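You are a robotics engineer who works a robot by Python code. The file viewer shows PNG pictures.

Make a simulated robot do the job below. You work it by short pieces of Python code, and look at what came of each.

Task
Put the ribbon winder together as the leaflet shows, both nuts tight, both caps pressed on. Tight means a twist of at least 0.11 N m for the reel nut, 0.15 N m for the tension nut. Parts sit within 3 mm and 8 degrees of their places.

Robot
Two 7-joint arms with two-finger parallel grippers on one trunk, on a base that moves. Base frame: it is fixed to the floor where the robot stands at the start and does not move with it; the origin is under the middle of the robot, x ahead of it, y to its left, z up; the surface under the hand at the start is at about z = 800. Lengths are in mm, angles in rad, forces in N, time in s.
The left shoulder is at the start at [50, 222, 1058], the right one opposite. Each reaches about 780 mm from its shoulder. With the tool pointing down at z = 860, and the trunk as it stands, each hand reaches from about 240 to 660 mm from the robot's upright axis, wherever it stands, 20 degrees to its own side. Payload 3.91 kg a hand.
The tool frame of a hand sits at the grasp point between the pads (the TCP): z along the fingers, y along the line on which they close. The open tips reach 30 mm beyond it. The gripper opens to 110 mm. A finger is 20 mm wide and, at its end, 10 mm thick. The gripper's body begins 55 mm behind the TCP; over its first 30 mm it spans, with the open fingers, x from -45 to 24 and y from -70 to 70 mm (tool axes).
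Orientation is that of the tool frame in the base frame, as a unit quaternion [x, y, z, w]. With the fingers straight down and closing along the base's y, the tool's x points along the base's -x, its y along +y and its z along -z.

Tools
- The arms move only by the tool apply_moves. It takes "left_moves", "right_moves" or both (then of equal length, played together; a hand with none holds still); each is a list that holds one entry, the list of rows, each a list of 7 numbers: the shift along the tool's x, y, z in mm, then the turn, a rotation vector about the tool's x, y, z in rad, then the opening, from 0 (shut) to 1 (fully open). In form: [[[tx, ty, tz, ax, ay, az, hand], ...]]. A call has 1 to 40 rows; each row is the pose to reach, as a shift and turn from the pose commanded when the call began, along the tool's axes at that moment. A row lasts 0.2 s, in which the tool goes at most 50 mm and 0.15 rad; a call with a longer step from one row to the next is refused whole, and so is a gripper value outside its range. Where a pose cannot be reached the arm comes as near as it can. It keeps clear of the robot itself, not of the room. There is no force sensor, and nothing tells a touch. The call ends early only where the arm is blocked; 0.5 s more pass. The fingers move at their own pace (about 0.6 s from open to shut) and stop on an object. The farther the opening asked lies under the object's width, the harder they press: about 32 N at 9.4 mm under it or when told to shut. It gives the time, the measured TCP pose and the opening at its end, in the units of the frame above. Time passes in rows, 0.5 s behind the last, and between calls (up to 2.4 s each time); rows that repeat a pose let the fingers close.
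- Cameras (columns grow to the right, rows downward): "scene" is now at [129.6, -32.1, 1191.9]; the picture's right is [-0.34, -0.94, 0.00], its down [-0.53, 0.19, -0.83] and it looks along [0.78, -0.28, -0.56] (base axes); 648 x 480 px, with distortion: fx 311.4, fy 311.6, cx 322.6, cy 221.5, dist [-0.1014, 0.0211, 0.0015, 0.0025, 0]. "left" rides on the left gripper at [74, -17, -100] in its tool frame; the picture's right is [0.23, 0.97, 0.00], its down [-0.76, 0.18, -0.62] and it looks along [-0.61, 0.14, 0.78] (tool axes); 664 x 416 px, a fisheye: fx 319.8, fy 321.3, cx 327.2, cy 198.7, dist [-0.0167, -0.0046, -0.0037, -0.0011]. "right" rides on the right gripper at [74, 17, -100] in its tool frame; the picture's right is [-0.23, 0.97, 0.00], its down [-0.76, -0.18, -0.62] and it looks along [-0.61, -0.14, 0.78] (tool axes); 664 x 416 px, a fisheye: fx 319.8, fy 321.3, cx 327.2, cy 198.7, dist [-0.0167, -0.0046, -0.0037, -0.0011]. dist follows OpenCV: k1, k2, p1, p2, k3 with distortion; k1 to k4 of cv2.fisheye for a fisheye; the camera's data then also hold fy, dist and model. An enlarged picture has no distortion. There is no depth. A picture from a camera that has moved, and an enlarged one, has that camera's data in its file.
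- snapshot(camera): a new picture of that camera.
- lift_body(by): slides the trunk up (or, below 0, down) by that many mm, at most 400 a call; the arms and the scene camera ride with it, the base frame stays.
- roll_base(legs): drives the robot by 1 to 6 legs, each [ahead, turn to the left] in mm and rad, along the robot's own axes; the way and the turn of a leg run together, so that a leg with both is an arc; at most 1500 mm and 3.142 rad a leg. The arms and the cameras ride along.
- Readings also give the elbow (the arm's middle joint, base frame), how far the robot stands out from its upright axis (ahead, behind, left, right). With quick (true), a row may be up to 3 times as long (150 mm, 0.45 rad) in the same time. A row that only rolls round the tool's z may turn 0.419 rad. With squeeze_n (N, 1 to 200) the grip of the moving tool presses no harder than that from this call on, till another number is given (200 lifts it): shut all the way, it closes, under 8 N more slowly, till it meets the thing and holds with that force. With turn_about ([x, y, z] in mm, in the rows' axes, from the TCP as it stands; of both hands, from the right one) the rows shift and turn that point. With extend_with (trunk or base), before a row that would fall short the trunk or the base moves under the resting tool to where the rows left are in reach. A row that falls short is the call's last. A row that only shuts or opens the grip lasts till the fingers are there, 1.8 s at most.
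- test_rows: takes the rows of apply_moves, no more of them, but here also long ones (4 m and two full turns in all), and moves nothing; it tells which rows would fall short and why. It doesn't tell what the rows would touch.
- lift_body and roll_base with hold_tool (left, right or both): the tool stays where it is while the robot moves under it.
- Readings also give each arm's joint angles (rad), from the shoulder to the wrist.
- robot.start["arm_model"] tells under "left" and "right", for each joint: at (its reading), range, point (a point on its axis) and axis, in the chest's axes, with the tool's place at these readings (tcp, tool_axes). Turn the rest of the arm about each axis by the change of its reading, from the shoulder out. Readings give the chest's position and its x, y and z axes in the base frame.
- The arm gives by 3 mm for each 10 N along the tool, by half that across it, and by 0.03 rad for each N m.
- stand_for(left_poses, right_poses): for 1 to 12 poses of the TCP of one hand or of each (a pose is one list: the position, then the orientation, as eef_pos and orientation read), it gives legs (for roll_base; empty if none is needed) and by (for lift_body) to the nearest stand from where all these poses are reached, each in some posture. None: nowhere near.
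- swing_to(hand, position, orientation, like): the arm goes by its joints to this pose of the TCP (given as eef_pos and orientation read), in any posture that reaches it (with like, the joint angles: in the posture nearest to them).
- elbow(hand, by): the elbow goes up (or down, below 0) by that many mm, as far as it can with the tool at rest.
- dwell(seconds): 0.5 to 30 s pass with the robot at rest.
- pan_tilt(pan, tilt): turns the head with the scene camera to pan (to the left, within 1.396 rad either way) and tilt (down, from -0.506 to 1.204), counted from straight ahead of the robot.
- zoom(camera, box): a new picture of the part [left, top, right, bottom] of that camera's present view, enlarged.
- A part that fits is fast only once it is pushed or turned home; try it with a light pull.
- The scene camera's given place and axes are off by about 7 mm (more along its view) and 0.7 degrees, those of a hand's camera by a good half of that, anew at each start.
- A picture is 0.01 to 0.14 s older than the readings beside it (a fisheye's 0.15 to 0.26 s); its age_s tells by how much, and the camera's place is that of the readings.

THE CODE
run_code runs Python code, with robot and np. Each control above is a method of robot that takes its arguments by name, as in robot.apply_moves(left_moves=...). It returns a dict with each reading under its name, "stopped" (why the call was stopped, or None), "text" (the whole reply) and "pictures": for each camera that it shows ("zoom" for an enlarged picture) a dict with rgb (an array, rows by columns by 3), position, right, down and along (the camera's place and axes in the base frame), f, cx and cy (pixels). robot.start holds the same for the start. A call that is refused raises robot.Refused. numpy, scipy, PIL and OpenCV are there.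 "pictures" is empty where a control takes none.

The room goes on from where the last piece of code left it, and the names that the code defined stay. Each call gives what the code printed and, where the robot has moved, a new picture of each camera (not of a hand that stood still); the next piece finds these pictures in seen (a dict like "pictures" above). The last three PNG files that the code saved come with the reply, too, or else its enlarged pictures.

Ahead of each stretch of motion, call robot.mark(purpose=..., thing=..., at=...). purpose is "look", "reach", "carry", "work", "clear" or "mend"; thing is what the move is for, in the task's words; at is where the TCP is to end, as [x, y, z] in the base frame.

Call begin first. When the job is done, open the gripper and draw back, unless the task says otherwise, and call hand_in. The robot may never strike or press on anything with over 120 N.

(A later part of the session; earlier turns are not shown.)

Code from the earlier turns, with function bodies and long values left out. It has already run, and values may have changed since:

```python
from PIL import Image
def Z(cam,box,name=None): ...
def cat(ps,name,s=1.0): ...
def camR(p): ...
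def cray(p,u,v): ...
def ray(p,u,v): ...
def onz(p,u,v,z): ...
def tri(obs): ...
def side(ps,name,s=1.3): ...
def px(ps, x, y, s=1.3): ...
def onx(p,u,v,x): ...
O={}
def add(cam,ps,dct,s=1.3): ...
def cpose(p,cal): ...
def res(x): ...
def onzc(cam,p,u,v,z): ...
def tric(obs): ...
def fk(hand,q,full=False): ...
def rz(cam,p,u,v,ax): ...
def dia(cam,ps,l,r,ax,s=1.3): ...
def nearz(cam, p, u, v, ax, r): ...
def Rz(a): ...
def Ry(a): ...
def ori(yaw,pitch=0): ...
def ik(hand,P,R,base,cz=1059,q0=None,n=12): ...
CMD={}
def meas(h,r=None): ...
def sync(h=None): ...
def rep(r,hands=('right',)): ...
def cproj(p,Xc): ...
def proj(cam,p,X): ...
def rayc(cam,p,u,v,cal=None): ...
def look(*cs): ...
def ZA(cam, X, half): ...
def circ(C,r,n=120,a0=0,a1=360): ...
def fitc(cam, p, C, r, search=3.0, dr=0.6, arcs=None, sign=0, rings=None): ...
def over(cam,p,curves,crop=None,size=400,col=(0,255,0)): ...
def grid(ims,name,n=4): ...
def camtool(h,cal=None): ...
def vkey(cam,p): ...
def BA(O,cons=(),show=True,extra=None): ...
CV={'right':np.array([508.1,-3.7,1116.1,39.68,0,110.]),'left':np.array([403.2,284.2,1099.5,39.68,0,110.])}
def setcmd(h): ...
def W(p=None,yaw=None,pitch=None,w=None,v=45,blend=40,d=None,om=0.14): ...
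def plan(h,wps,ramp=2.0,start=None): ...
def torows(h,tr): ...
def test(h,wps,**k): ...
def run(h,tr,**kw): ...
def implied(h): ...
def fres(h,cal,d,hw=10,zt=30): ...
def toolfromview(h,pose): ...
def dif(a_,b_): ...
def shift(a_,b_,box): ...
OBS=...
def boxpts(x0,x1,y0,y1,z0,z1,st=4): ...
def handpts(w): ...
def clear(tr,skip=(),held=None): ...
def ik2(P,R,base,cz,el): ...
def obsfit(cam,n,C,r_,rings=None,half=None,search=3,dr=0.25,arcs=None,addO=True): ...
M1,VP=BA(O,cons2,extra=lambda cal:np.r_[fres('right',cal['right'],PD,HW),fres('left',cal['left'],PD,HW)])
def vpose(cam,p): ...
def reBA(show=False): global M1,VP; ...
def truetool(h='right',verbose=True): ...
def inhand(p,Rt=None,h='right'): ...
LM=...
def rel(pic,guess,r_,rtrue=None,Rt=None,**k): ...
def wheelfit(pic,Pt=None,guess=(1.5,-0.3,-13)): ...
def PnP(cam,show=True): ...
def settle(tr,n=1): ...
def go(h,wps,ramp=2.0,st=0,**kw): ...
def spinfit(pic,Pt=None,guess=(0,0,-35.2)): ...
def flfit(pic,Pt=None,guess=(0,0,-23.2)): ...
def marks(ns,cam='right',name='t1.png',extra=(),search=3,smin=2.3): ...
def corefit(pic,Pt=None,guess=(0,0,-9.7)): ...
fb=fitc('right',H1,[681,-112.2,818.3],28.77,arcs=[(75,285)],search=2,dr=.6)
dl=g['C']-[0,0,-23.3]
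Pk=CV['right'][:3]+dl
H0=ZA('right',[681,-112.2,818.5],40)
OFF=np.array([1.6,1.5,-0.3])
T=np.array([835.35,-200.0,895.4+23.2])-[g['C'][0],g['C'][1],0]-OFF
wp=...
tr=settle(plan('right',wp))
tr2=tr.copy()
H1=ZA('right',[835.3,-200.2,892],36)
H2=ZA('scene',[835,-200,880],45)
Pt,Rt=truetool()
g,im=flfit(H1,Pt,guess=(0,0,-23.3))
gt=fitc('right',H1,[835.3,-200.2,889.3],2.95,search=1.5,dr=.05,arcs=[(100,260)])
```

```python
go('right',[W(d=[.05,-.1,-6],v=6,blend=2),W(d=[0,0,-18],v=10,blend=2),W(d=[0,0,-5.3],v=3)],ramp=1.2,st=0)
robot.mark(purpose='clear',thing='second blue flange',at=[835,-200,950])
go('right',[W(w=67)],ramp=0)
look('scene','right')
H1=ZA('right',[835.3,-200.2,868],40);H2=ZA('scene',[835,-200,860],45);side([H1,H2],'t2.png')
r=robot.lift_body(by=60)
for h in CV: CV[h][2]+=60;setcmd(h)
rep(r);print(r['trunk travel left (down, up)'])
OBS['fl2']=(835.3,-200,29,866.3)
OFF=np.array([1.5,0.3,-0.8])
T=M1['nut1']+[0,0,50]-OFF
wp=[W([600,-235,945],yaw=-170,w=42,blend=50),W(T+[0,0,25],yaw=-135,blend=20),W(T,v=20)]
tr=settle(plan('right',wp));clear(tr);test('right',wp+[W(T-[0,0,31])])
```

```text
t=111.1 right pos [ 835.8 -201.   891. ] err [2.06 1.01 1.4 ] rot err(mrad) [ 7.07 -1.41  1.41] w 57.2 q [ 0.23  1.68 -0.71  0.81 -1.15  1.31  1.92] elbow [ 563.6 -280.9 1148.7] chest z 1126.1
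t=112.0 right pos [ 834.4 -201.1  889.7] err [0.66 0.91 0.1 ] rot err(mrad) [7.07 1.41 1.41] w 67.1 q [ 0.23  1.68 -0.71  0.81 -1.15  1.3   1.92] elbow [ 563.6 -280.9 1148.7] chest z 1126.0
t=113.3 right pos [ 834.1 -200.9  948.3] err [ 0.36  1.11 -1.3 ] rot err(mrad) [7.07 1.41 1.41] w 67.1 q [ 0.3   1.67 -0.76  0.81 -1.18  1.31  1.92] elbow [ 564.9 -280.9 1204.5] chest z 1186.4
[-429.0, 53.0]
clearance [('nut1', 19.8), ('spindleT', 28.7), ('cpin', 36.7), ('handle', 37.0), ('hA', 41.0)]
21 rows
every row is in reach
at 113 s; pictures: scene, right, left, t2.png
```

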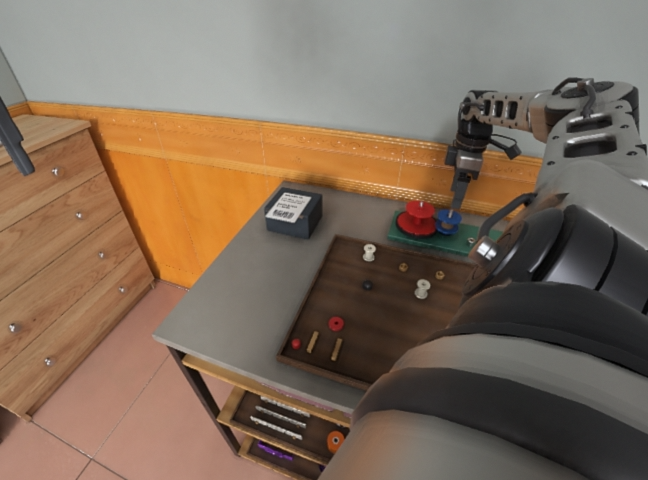

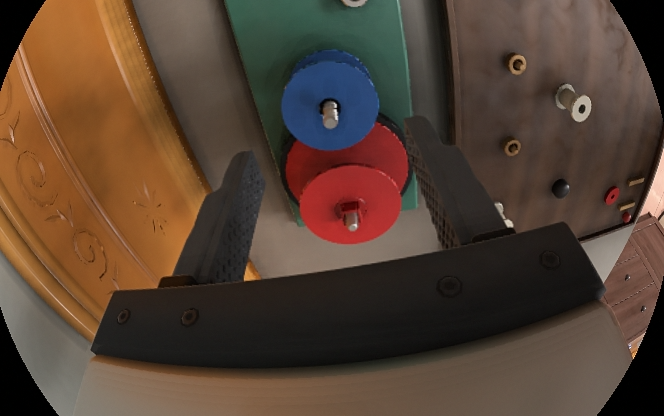

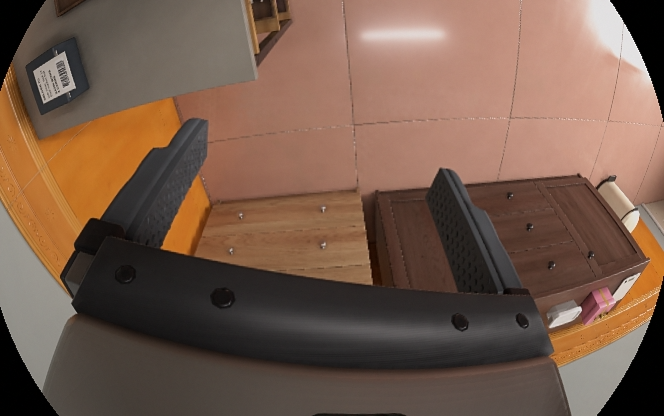

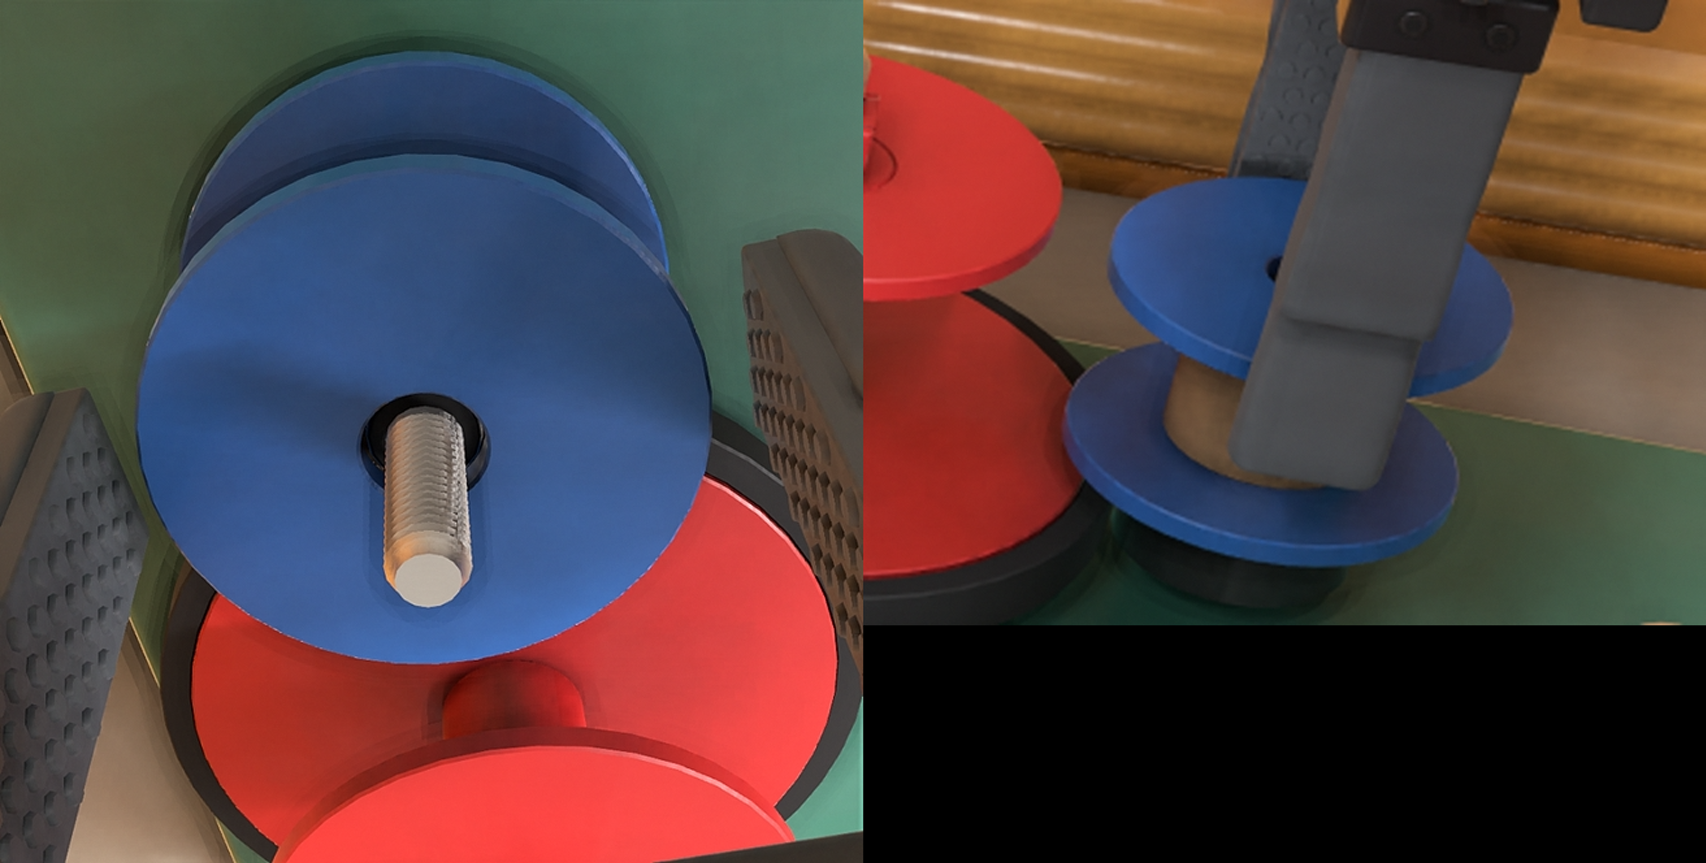

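```python
look('scene','right')
M1['thr']=np.array([835.3,-200.1,889.3]);LM['thr']=(2.95,[])
fs=marks(['thr','p1t','rollR','felt']);PnP('right')
REF1=ZA('right',[835.3,-200.2,868],40);REF2=ZA('scene',[835,-200,860],45)
robot.mark(purpose='reach',thing='reel nut',at=(T-[0,0,30]).tolist())
run('right',tr);look('scene','right')
LM['handle']=(3.3,[]);LM['pinA']=(2.1,[]);LM['pinB']=(2.1,[]);LM['cpin']=(1.4,[])
fs=marks(['nut1','nut2','cpin','pinA','pinB','rollR'],name='t2.png');PnP('right');Pt,Rt=truetool()
H1=ZA('right',M1['nut1'],28);side([H1,REF2],'t3.png')
```

```text
right thr [ 835.15 -201.01  889.3 ] r 2.949 s 5.54
right p1t [ 835.54 -129.1   892.7 ] r 1.85 s 3.1
right rollR [ 619.63 -157.98  836.39] r 4.375 s 7.11
right felt [493.44 -10.86 812.64] r 3.415 s 5.12
PnP shift [-0.33 -0.4   2.53] [ 0.91 -3.77 -0.66] {'felt': 0.49, 'rollR': 0.19, 'p1t': 0.86, 'thr': 0.4}
t=117.7 right pos [ 474.4 -269.8  871.6] err [ 0.89 -0.18 -1.3 ] rot err(mrad) [3.69 1.53 6.8 ] w 41.9 q [ 0.7   2.31 -1.98  2.42 -2.15  0.45  0.77] elbow [ 453.9 -389.9 1324.8] chest z 1187.4
right nut1 [ 475.12 -269.53  822.1 ] r 4.42 s 9.04
right nut2 [ 479.27 -386.51  822.22] r 3.418 s 7.24
right cpin [ 485.19 -341.18  855.58] r 1.55 s 4.12
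right pinA [ 447.08 -317.57  863.07] r 1.95 s 2.29
pinA rejected
right pinB [ 444.45 -379.45  862.47] r 1.95 s 2.06
pinB rejected
rollR out of view
PnP shift [ 0.14 -0.25 -1.43] [1.56 4.73 1.21] {'nut2': 0.21, 'nut1': 0.11, 'cpin': 0.27}
true tool [ 475.16 -270.63  871.47] minus cmd [ 1.65 -1.01 -1.43] rot mrad [2.69 6.65 9.92]
at 118 s; pictures: scene, right, t1.png, t2.png, t3.png
```

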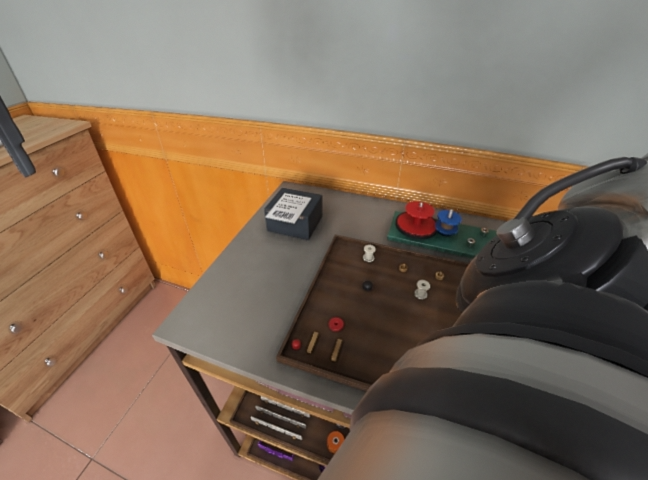

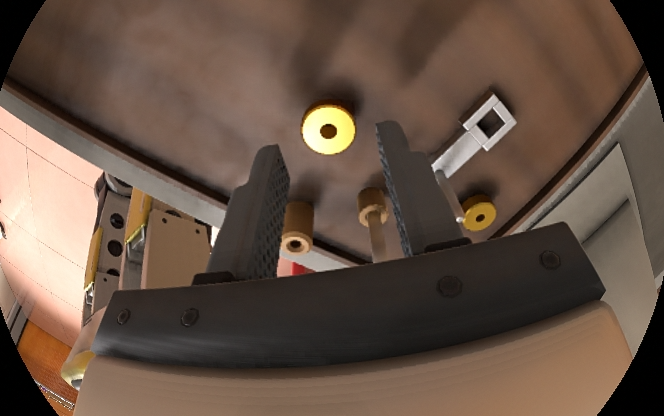

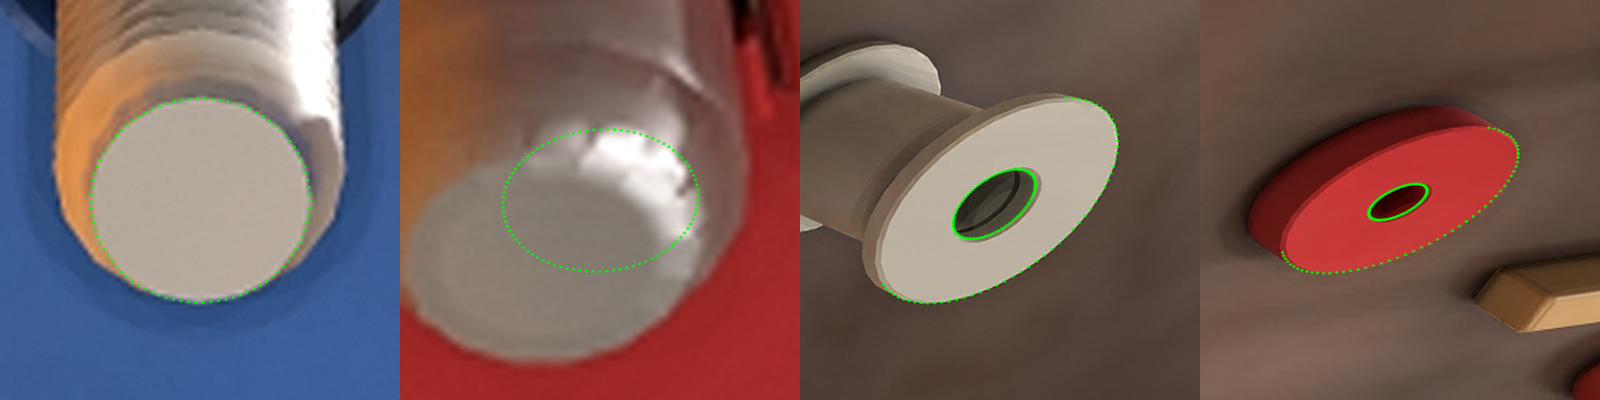

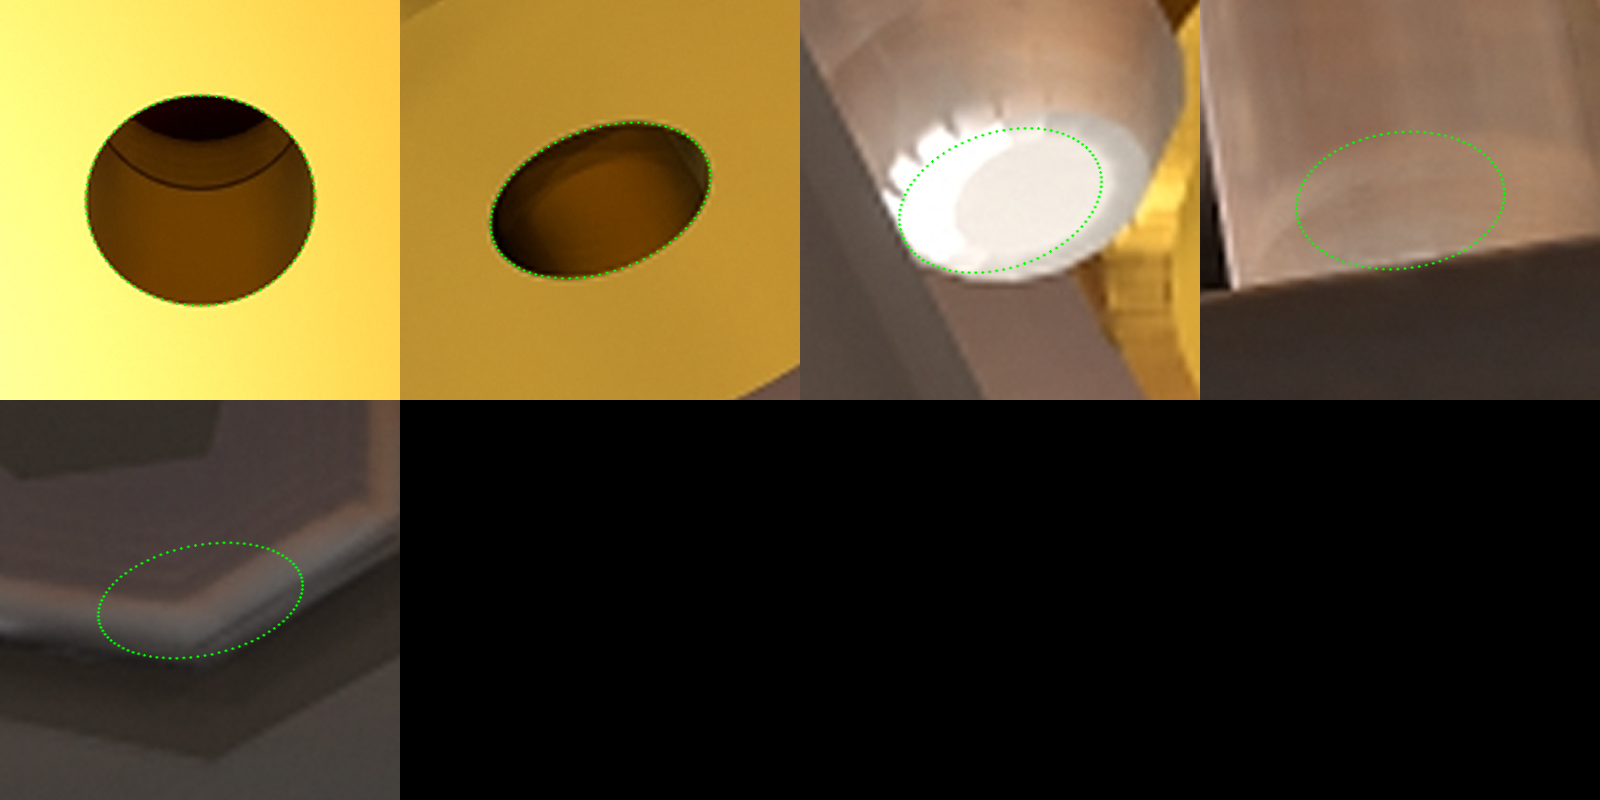

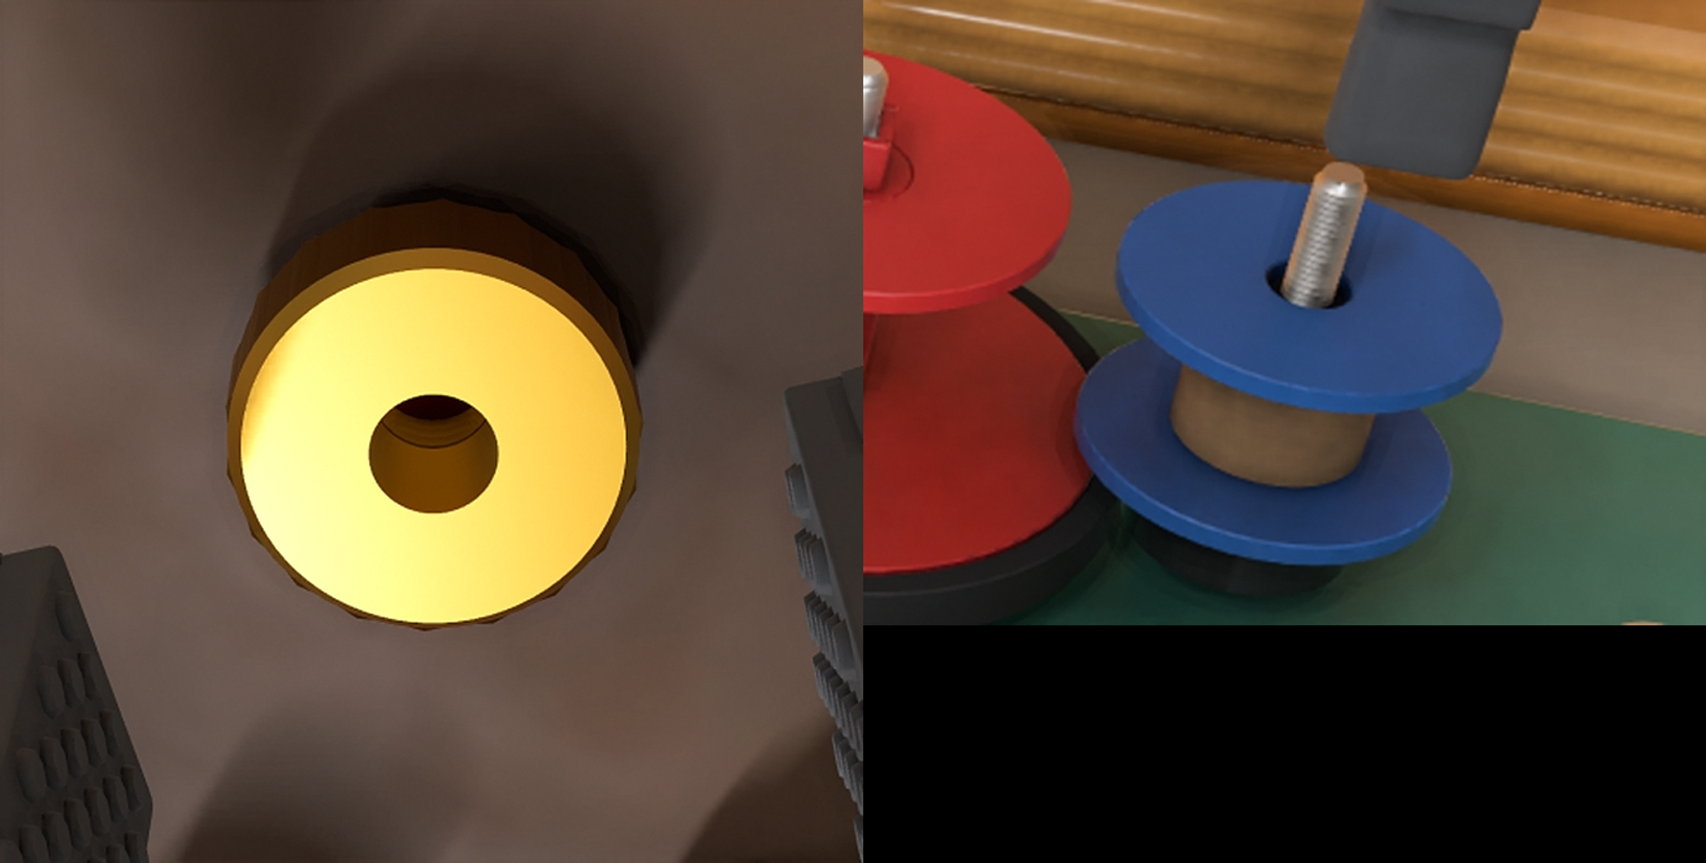

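```python
O['p1t'].pop();O['cpin'].pop()
gn=fitc('right',H1,M1['nut1'],13.0,search=1,dr=.5,rings=[(4.4,0,None)]);print(gn['C'],gn['r']);RN1=gn['r']
def nutfit(pic,Pt=None,guess=(0,0,-20),r0=None,rh=4.4):
    r0=r0 or RN1;q=inhand(pic) if Pt is None else pic;b_=np.array(guess)+(0 if Pt is None else Pt)
    g=fitc('right',q,b_,r0,search=2,dr=.4,arcs=[(125,235),(-55,55)],rings=[(rh,0,[(-70,70)])]);o=vpose('right',q)[0];C=o+(g['C']-o)*r0/g['r'];g['Cs']=C
    print('nut',g['C'],round(g['r'],2),'scaled',C);return g,over('right',q,g['draw'],size=600)
Pk=CV['right'][:3]+[gn['C'][0]-Pt[0],gn['C'][1]-Pt[1],841.5-Pt[2]];print(Pk-CV['right'][:3])
go('right',[W(Pk,w=38,v=12)],ramp=1.5)
go('right',[W(w=0)],ramp=0,squeeze_n=200)
look('right');H0=ZA('right',M1['nut1'],24);g,im=nutfit(H0,guess=(0,0,-19.4));Image.fromarray(im).save('t1.png')
print('in tool axes',CMD['right'][1].T@g['Cs'])
```

```text
[ 475.12 -269.3   822.1 ] 13.002795154114096
[ -0.04   1.33 -29.97]
t=119.0 right pos [ 473.7 -269.3  842.5] err [ 0.23 -1.01 -0.43] rot err(mrad) [3.7  1.53 9.42] w 38.4 q [ 0.83  2.22 -2.1   2.36 -2.28  0.49  0.86] elbow [ 469.6 -395.7 1292.6] chest z 1187.4
t=119.5 right pos [ 473.7 -269.3  842.3] err [ 0.23 -1.01 -0.63] rot err(mrad) [3.7  1.53 9.42] w 27.0 q [ 0.83  2.22 -2.1   2.36 -2.28  0.49  0.86] elbow [ 469.6 -395.7 1292.6] chest z 1187.4
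nut [ -0.19  -0.1  -19.4 ] 13.02 scaled [ -0.12  -0.06 -19.29]
in tool axes [-0.13 -0.05 19.29]
at 120 s; pictures: scene, right, t1.png
```

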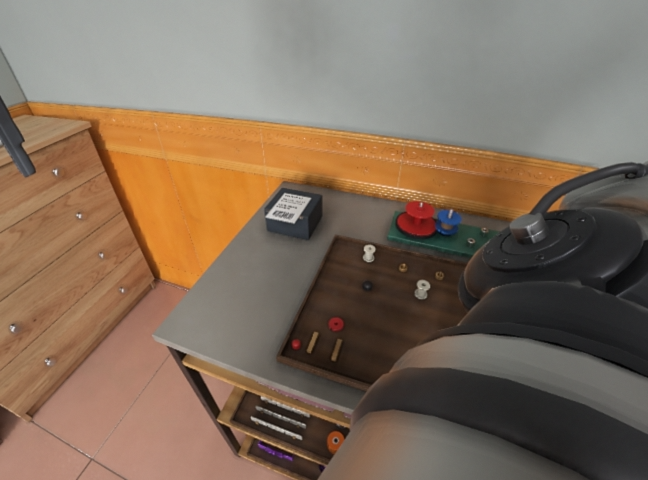

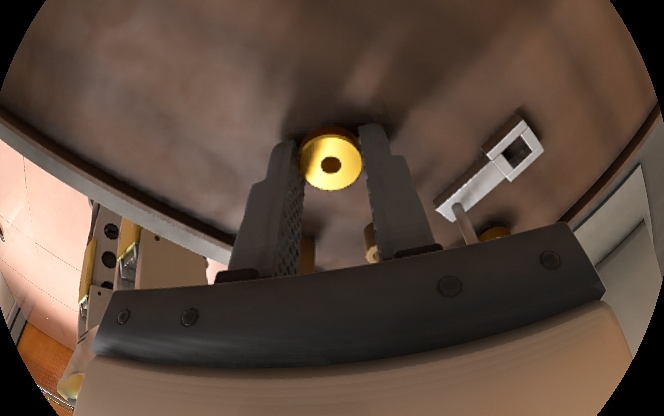

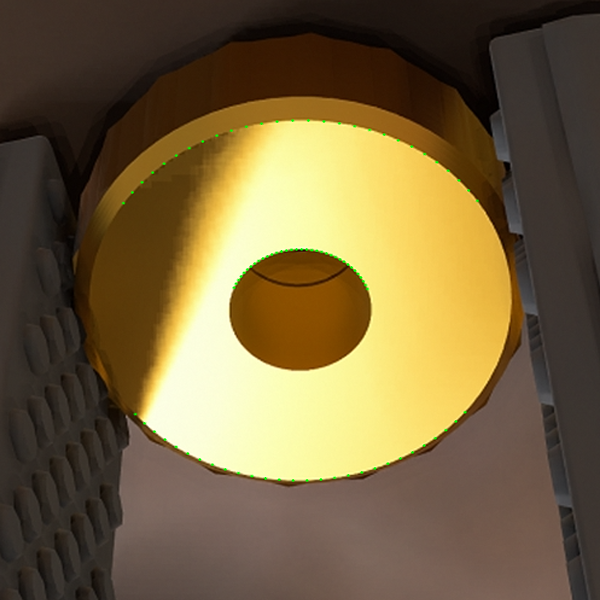

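```python
del OBS['nut1'];OFF=np.array([1.3,1.0,-0.7])
T=np.array([835.3,-200.1,889.3+3+34.4])-OFF
robot.mark(purpose='carry',thing='reel nut',at=[T[0],T[1],T[2]-5])
wp=[W(d=[0,0,30],v=25,blend=15),W([560,-245,935],yaw=-105,v=38,blend=40),W(T+[-50,0,24],yaw=-15,v=38,blend=30),W(T+[0,0,14],yaw=-5,v=25,blend=10),W(T,v=8)]
tr=settle(plan('right',wp));tr2=tr.copy();tr2[:,5]=27
clear(tr2,held=np.vstack([circ([0,0,34.4],r_,30) for r_ in (3,9)]+[circ([0,0,29],14,30)]));test('right',wp+[W(T-[0,0,28])])
```

```text
clearance [('spindleT', 3.0), ('fl2', 26.7), ('wheelU', 27.1), ('core', 30.0), ('hA', 36.5)]
22 rows
every row is in reach
at 120 s; pictures: scene
```

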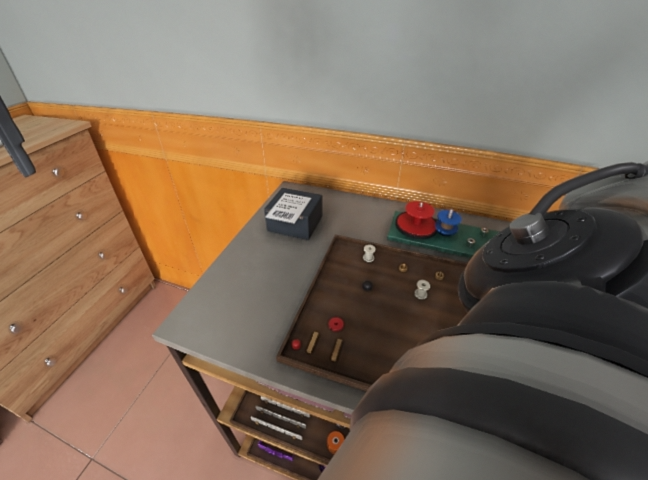

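```python
run('right',tr);look('scene','right')
H1=ZA('right',[835.3,-200.2,895],36);H2=ZA('scene',[835,-200,885],40);side([H1,H2],'t2.png')
fs=marks(['s1','s2','ttop','p1t']);PnP('right');Pt,Rt=truetool()
g,im=nutfit(H1,Pt,guess=(0,0,-19.3))
```

```text
t=124.2 right pos [ 834.3 -199.9  927.2] err [ 0.3  1.2 -0.2] rot err(mrad) [ 5.82 -4.26  3.23] w 27.0 q [ 0.76  1.61 -1.18  0.79 -1.24  1.29 -2.7 ] elbow [ 566.6 -281.9 1188.6] chest z 1187.4
right s1 [ 806.67 -261.18  830.58] r 4.915 s 3.46
right s2 [ 861.61 -297.72  830.64] r 4.936 s 3.9
right ttop [ 830.25 -344.02  866.42] r 1.85 s 2.95
right p1t [ 834.44 -127.5   892.7 ] r 1.878 s 2.42
PnP shift [3.05 0.54 2.56] [  3.32  15.7  -10.19] {'s1': 0.73, 's2': 0.64, 'ttop': 1.81, 'p1t': 0.19}
true tool [ 838.8  -199.71  928.53] minus cmd [4.8  1.39 1.13] rot mrad [ 6.5  13.13 -7.4 ]
nut [ 838.87 -199.56  909.23] 13.06 scaled [ 838.6  -199.48  909.7 ]
at 124 s; pictures: scene, right, t2.png, t1.png
```

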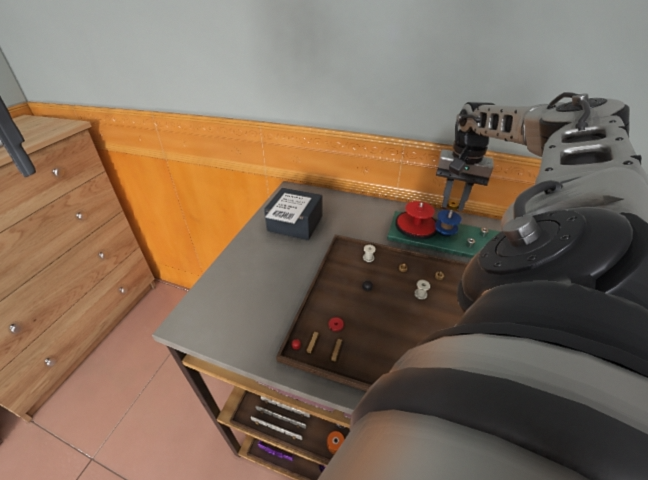

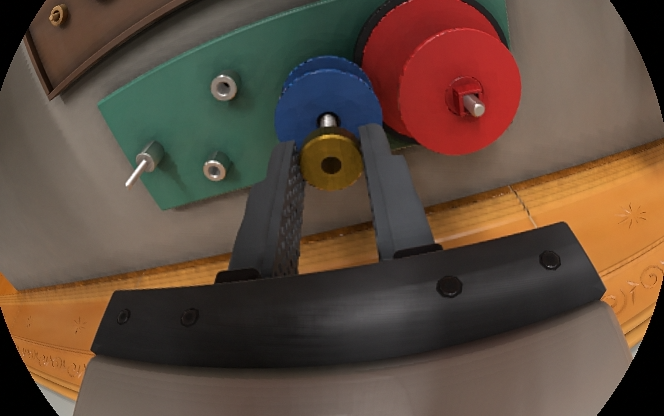

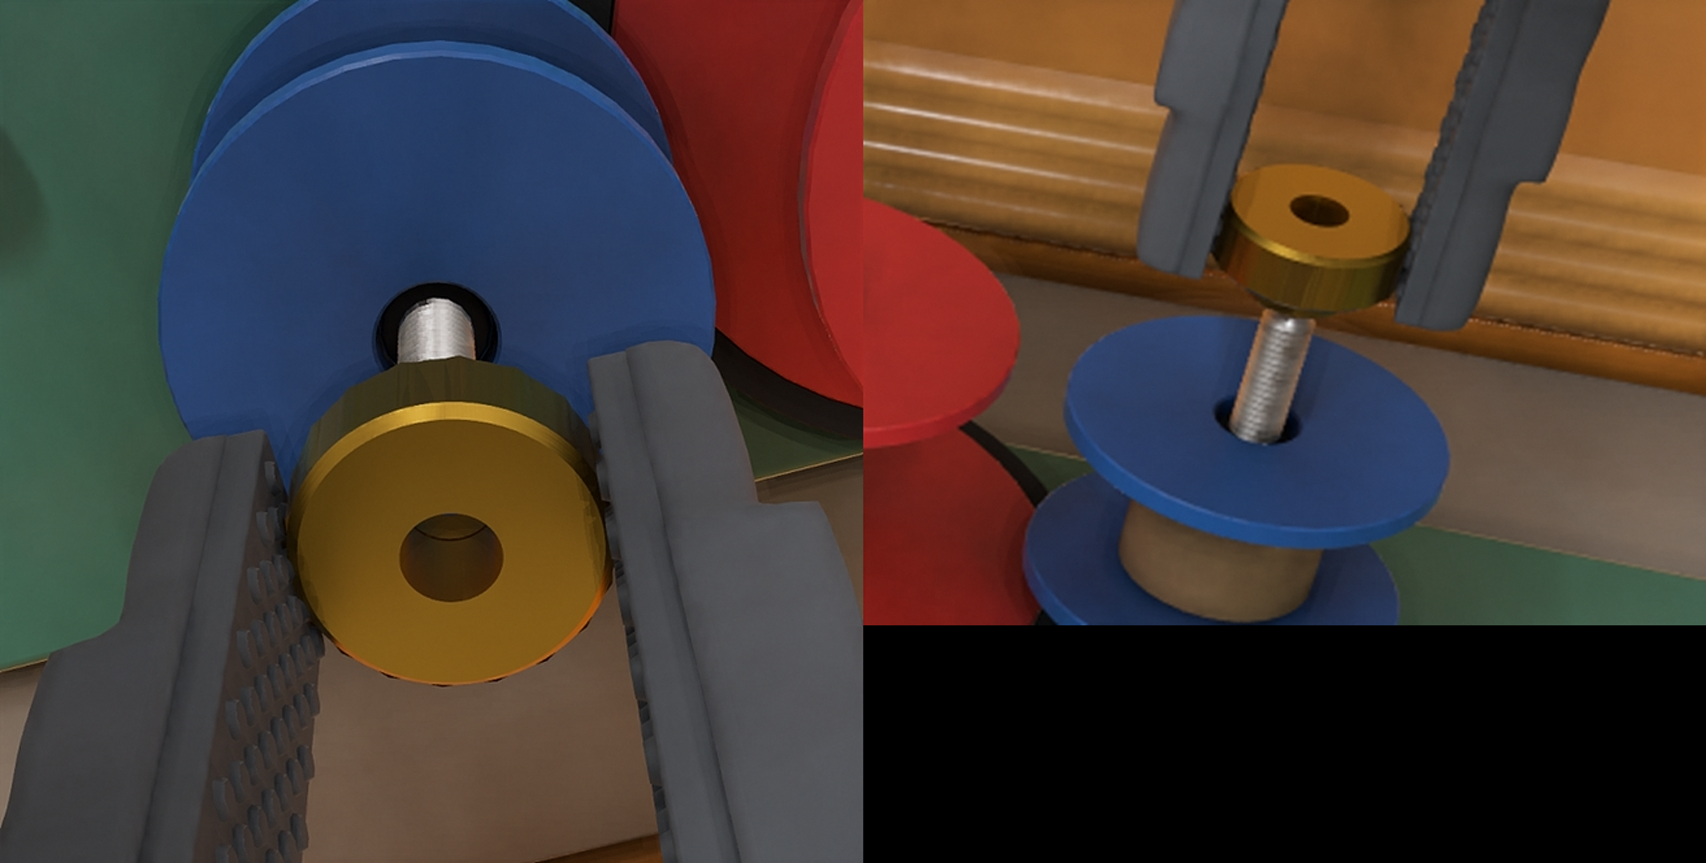

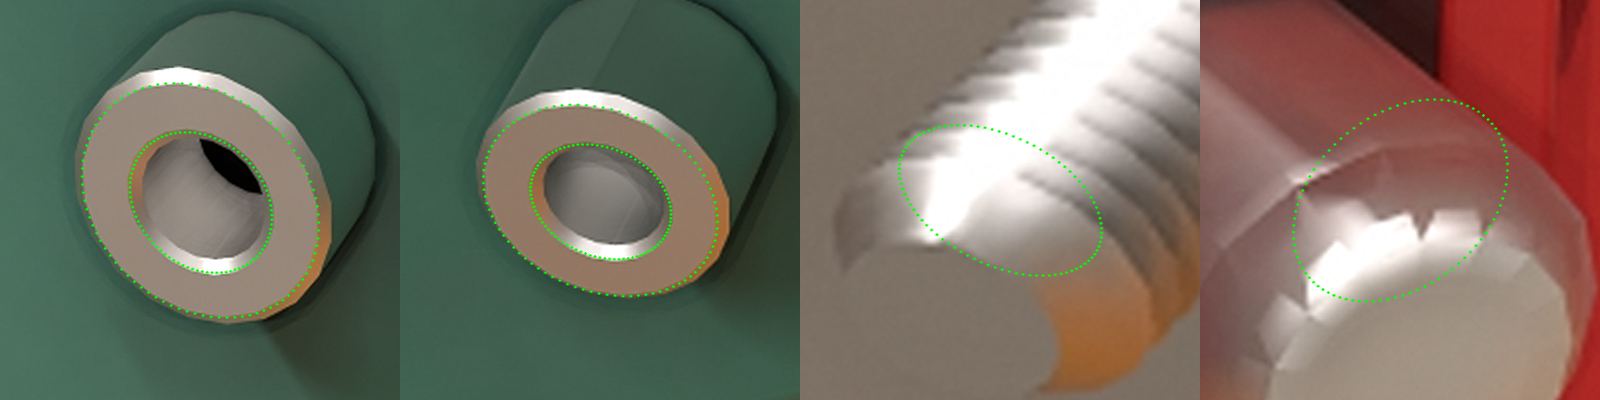

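```python
O['p1t'].pop();O['ttop'].pop();PnP('right')
def tips(ns,name='t1.png',hw=7,cam='right'):
    out=[];TP.clear()
    for n in ns:
        z=ZA(cam,M1[n],14);uv=proj(cam,z,M1[n])[0];o=vpose(cam,z)[0];h_=hw*z['f']/np.linalg.norm(M1[n]-o)
        TP.append((n,cam,z,uv,h_));out.append(over(cam,z,[circ(M1[n],LM[n][0],16)],crop=(uv[0],uv[1],h_)))
    grid(out,name)
TP=[]
def click(*xy):
    for x,y in xy:
        n,cam,z,uv,h_=TP[int(x//400)+4*int(y//400)];q=uv+(np.array([x%400,y%400])-200)*h_/200;O[n].append((cam,z,q[0],q[1],0.0005))
tips(['p1t','ttop'])
```

```text
PnP shift [-1.14  0.44  0.18] [0.19 0.51 0.89] {'s1': 0.06, 's2': 0.07}
at 124 s; pictures: t1.png
```

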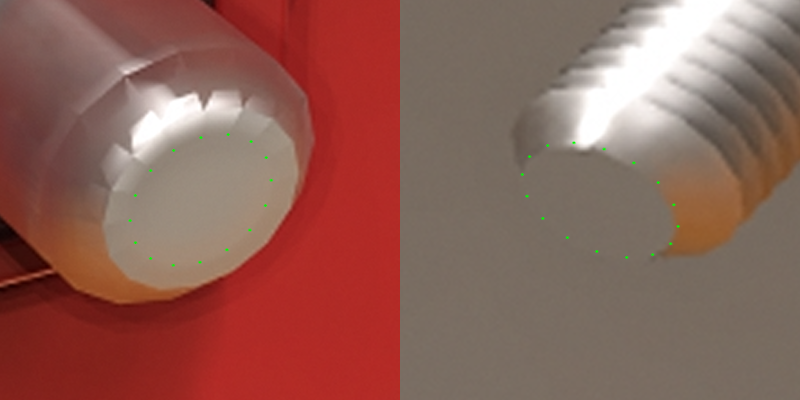

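```python
click((206,203),(600,204));PnP('right');Pt,Rt=truetool()
g,im=nutfit(H1,Pt,guess=(0,0,-19.3))
gf=fitc('right',H1,[835.3,-200,866.2],28.77,search=2,dr=.5,arcs=[(60,110),(250,300)],rings=[(6.68,0,[(-90,90)])]);print('flange',gf['C'],gf['r'])
gs=fitc('right',H1,[835.3,-200,864.5],3.9,search=1.5,dr=.02,arcs=[(-70,70)]);print('thread base',gs['C'])
for uv in [(1319,210),(1288,322),(1260,435)]: print(onx(H2,*px([H1,H2],*uv)[1:],835.3))
Image.fromarray(over('right',H1,g['draw']+gf['draw']+gs['draw'],size=900)).save('t1.png')
```

```text
PnP shift [-1.25  0.38 -0.07] [-0.03 -0.14  0.96] {'s1': 0.04, 's2': 0.1, 'ttop': 0.05, 'p1t': 0.01}
true tool [ 836.24 -199.42  927.06] minus cmd [ 2.24  1.68 -0.34] rot mrad [ 3.15 -2.68  3.78]
nut [ 836.64 -199.35  907.76] 13.17 scaled [ 835.76 -199.1   909.2 ]
flange [ 836.1  -200.11  866.2 ] 29.05716585624565
thread base [ 835.69 -200.02  864.5 ]
[ 835.3  -197.59  908.68]
[ 835.3  -198.1   887.82]
[ 835.3  -199.1   866.15]
at 124 s; pictures: t1.png
```

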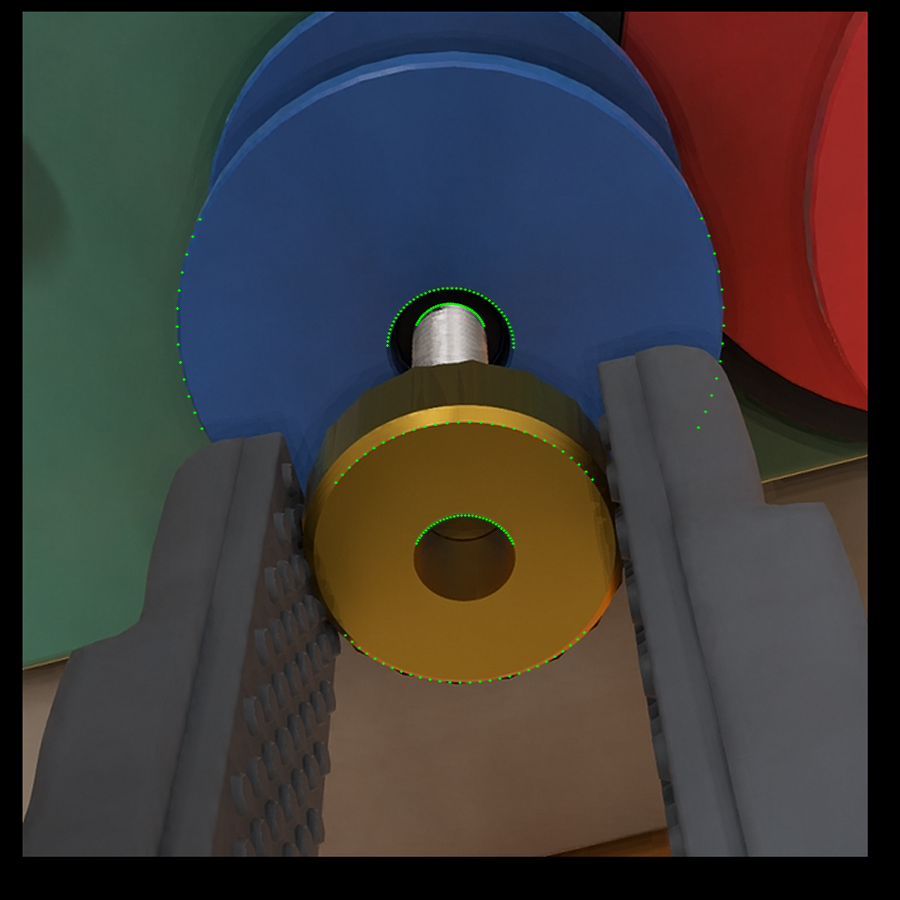

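```python
go('right',[W(d=[-1.0,-.7,-1.5],v=2,blend=.5),W(d=[0,0,-6],v=2)],ramp=1,st=1)
def state(ns=('s1','s2'),z=885):
    global H1,H2,Pt,Rt
    look('scene','right');fs=marks(list(ns));PnP('right');Pt,Rt=truetool()
    H1=ZA('right',[835.3,-200.2,z],36);H2=ZA('scene',[835,-200,z-10],40);side([H1,H2],'t2.png')
state();g,im=nutfit(H1,Pt,guess=(0,0,-19.3))
```

```text
t=125.6 right pos [ 832.9 -201.3  919.1] err [-0.1  0.5 -0.8] rot err(mrad) [ 5.82 -4.26  3.23] w 27.0 q [ 0.74  1.61 -1.2   0.79 -1.22  1.27 -2.7 ] elbow [ 566.9 -279.8 1187.2] chest z 1187.4
right s1 [ 806.44 -260.42  830.58] r 4.921 s 3.26
right s2 [ 861.57 -296.91  830.64] r 4.945 s 3.95
PnP shift [-0.83 -0.39 -0.14] [-0.07  0.44  0.08] {'s1': 0.02, 's2': 0.02}
true tool [ 834.61 -200.03  918.7 ] minus cmd [ 1.61  1.77 -1.2 ] rot mrad [ 2.86 -4.26  3.54]
nut [ 835.1  -199.95  899.4 ] 13.19 scaled [ 834.12 -199.66  901.  ]
at 126 s; pictures: scene, right, t1.png, t2.png
```

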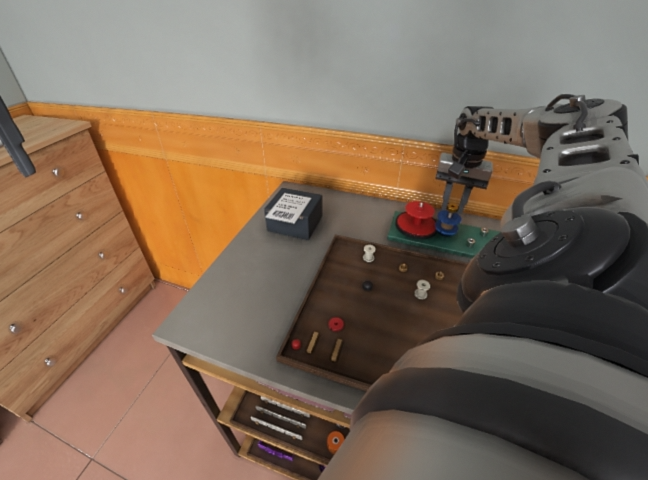

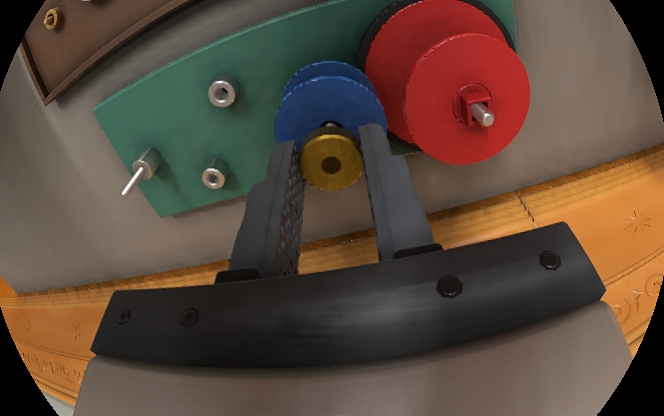

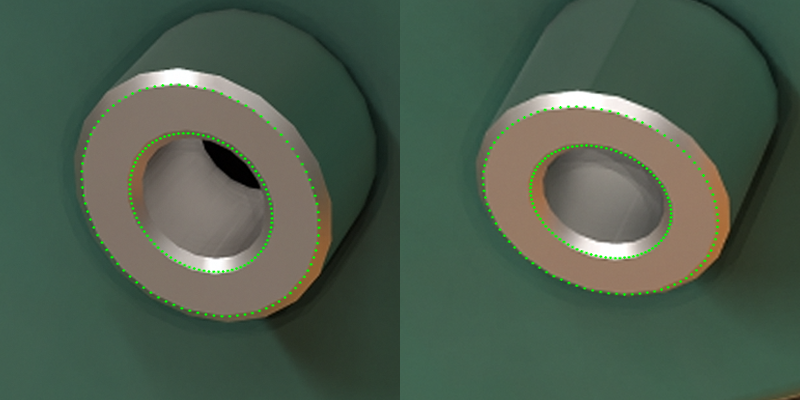

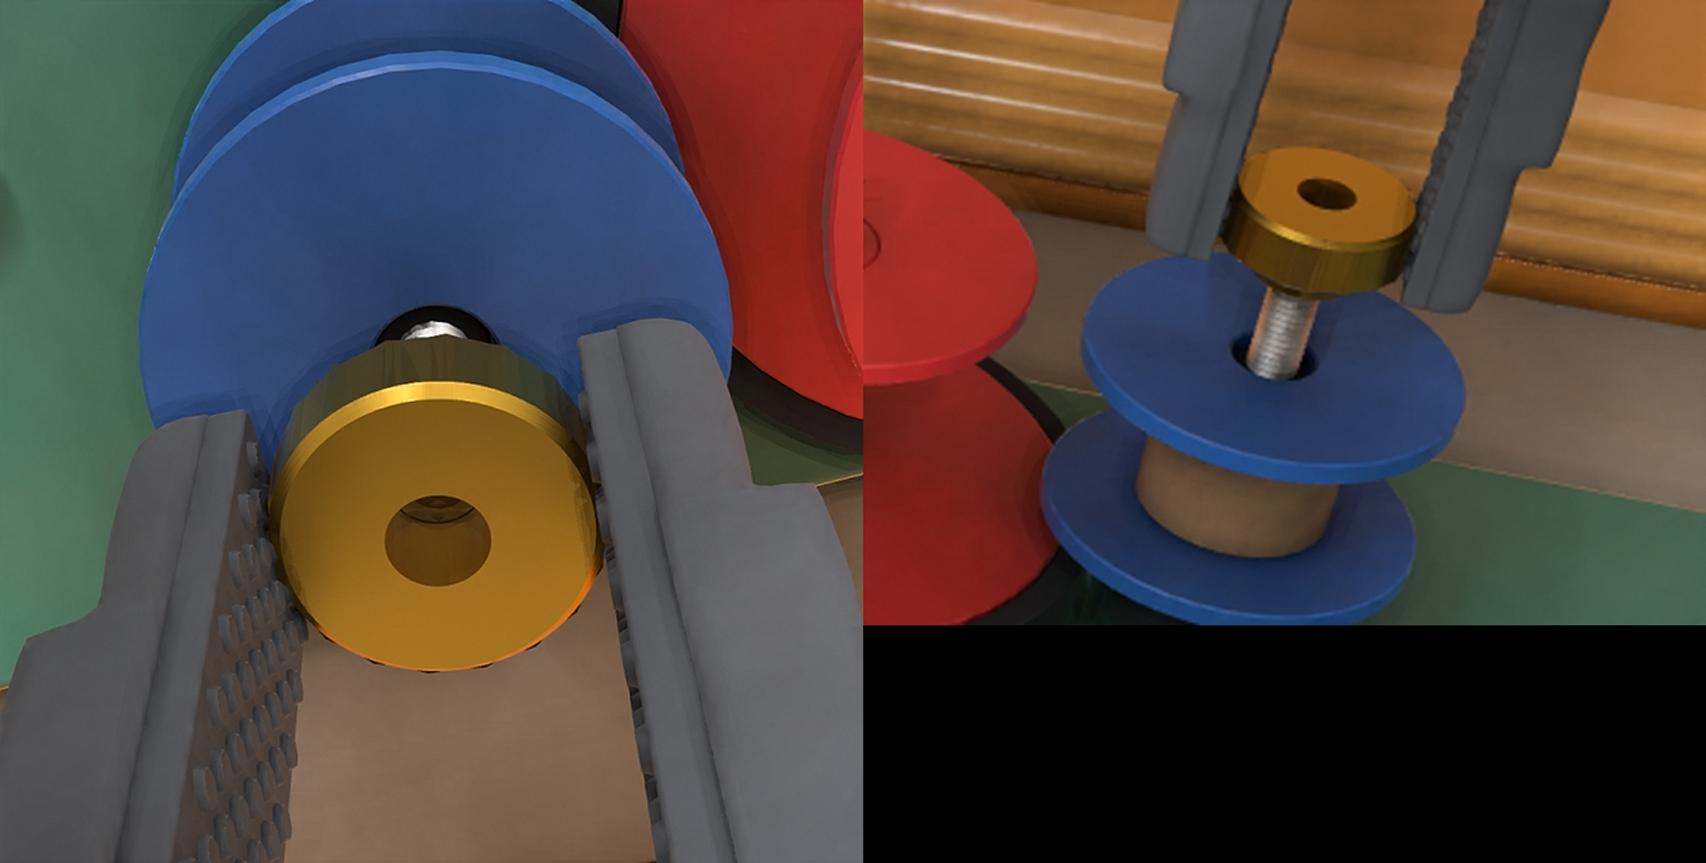

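```python
for i in range(3):
    go('right',[W(d=[0.1,0,-5.5],v=3)],ramp=0,st=1)
    if meas('right')[0][2]-CV['right'][2]>0.9: break
state(z=880);g,im=nutfit(H1,Pt,guess=(0,0,-19.3))
```

```text
t=126.3 right pos [ 833.7 -201.2  913. ] err [ 0.6  0.6 -1.4] rot err(mrad) [ 5.82 -4.26  3.23] w 27.0 q [ 0.74  1.6  -1.2   0.78 -1.21  1.26 -2.71] elbow [ 564.8 -281.9 1183.6] chest z 1187.4
t=127.0 right pos [ 833.1 -200.3  908.2] err [-0.1  1.5 -0.7] rot err(mrad) [ 3.82 -4.17  3.23] w 27.0 q [ 0.73  1.59 -1.21  0.77 -1.2   1.25 -2.71] elbow [ 565.9 -279.  1180.8] chest z 1187.4
t=127.7 right pos [ 833.2 -200.7  908.2] err [-0.1  1.1  4.8] rot err(mrad) [ 9.82 -4.43  3.23] w 27.0 q [ 0.72  1.58 -1.21  0.76 -1.19  1.24 -2.72] elbow [ 565.9 -279.  1180.8] chest z 1187.7
right s1 [ 806.09 -260.95  830.58] r 4.93 s 3.27
right s2 [ 861.43 -297.57  830.64] r 4.964 s 3.8
PnP shift [-0.38 -0.16 -0.66] [0.19 0.41 0.06] {'s1': 0.01, 's2': 0.02}
true tool [ 834.6  -200.36  907.38] minus cmd [1.3  1.44 3.98] rot mrad [ 8.09 -5.81  2.52]
nut [ 835.13 -200.18  888.08] 13.16 scaled [ 834.32 -199.95  889.4 ]
at 128 s; pictures: scene, right, t1.png, t2.png
```

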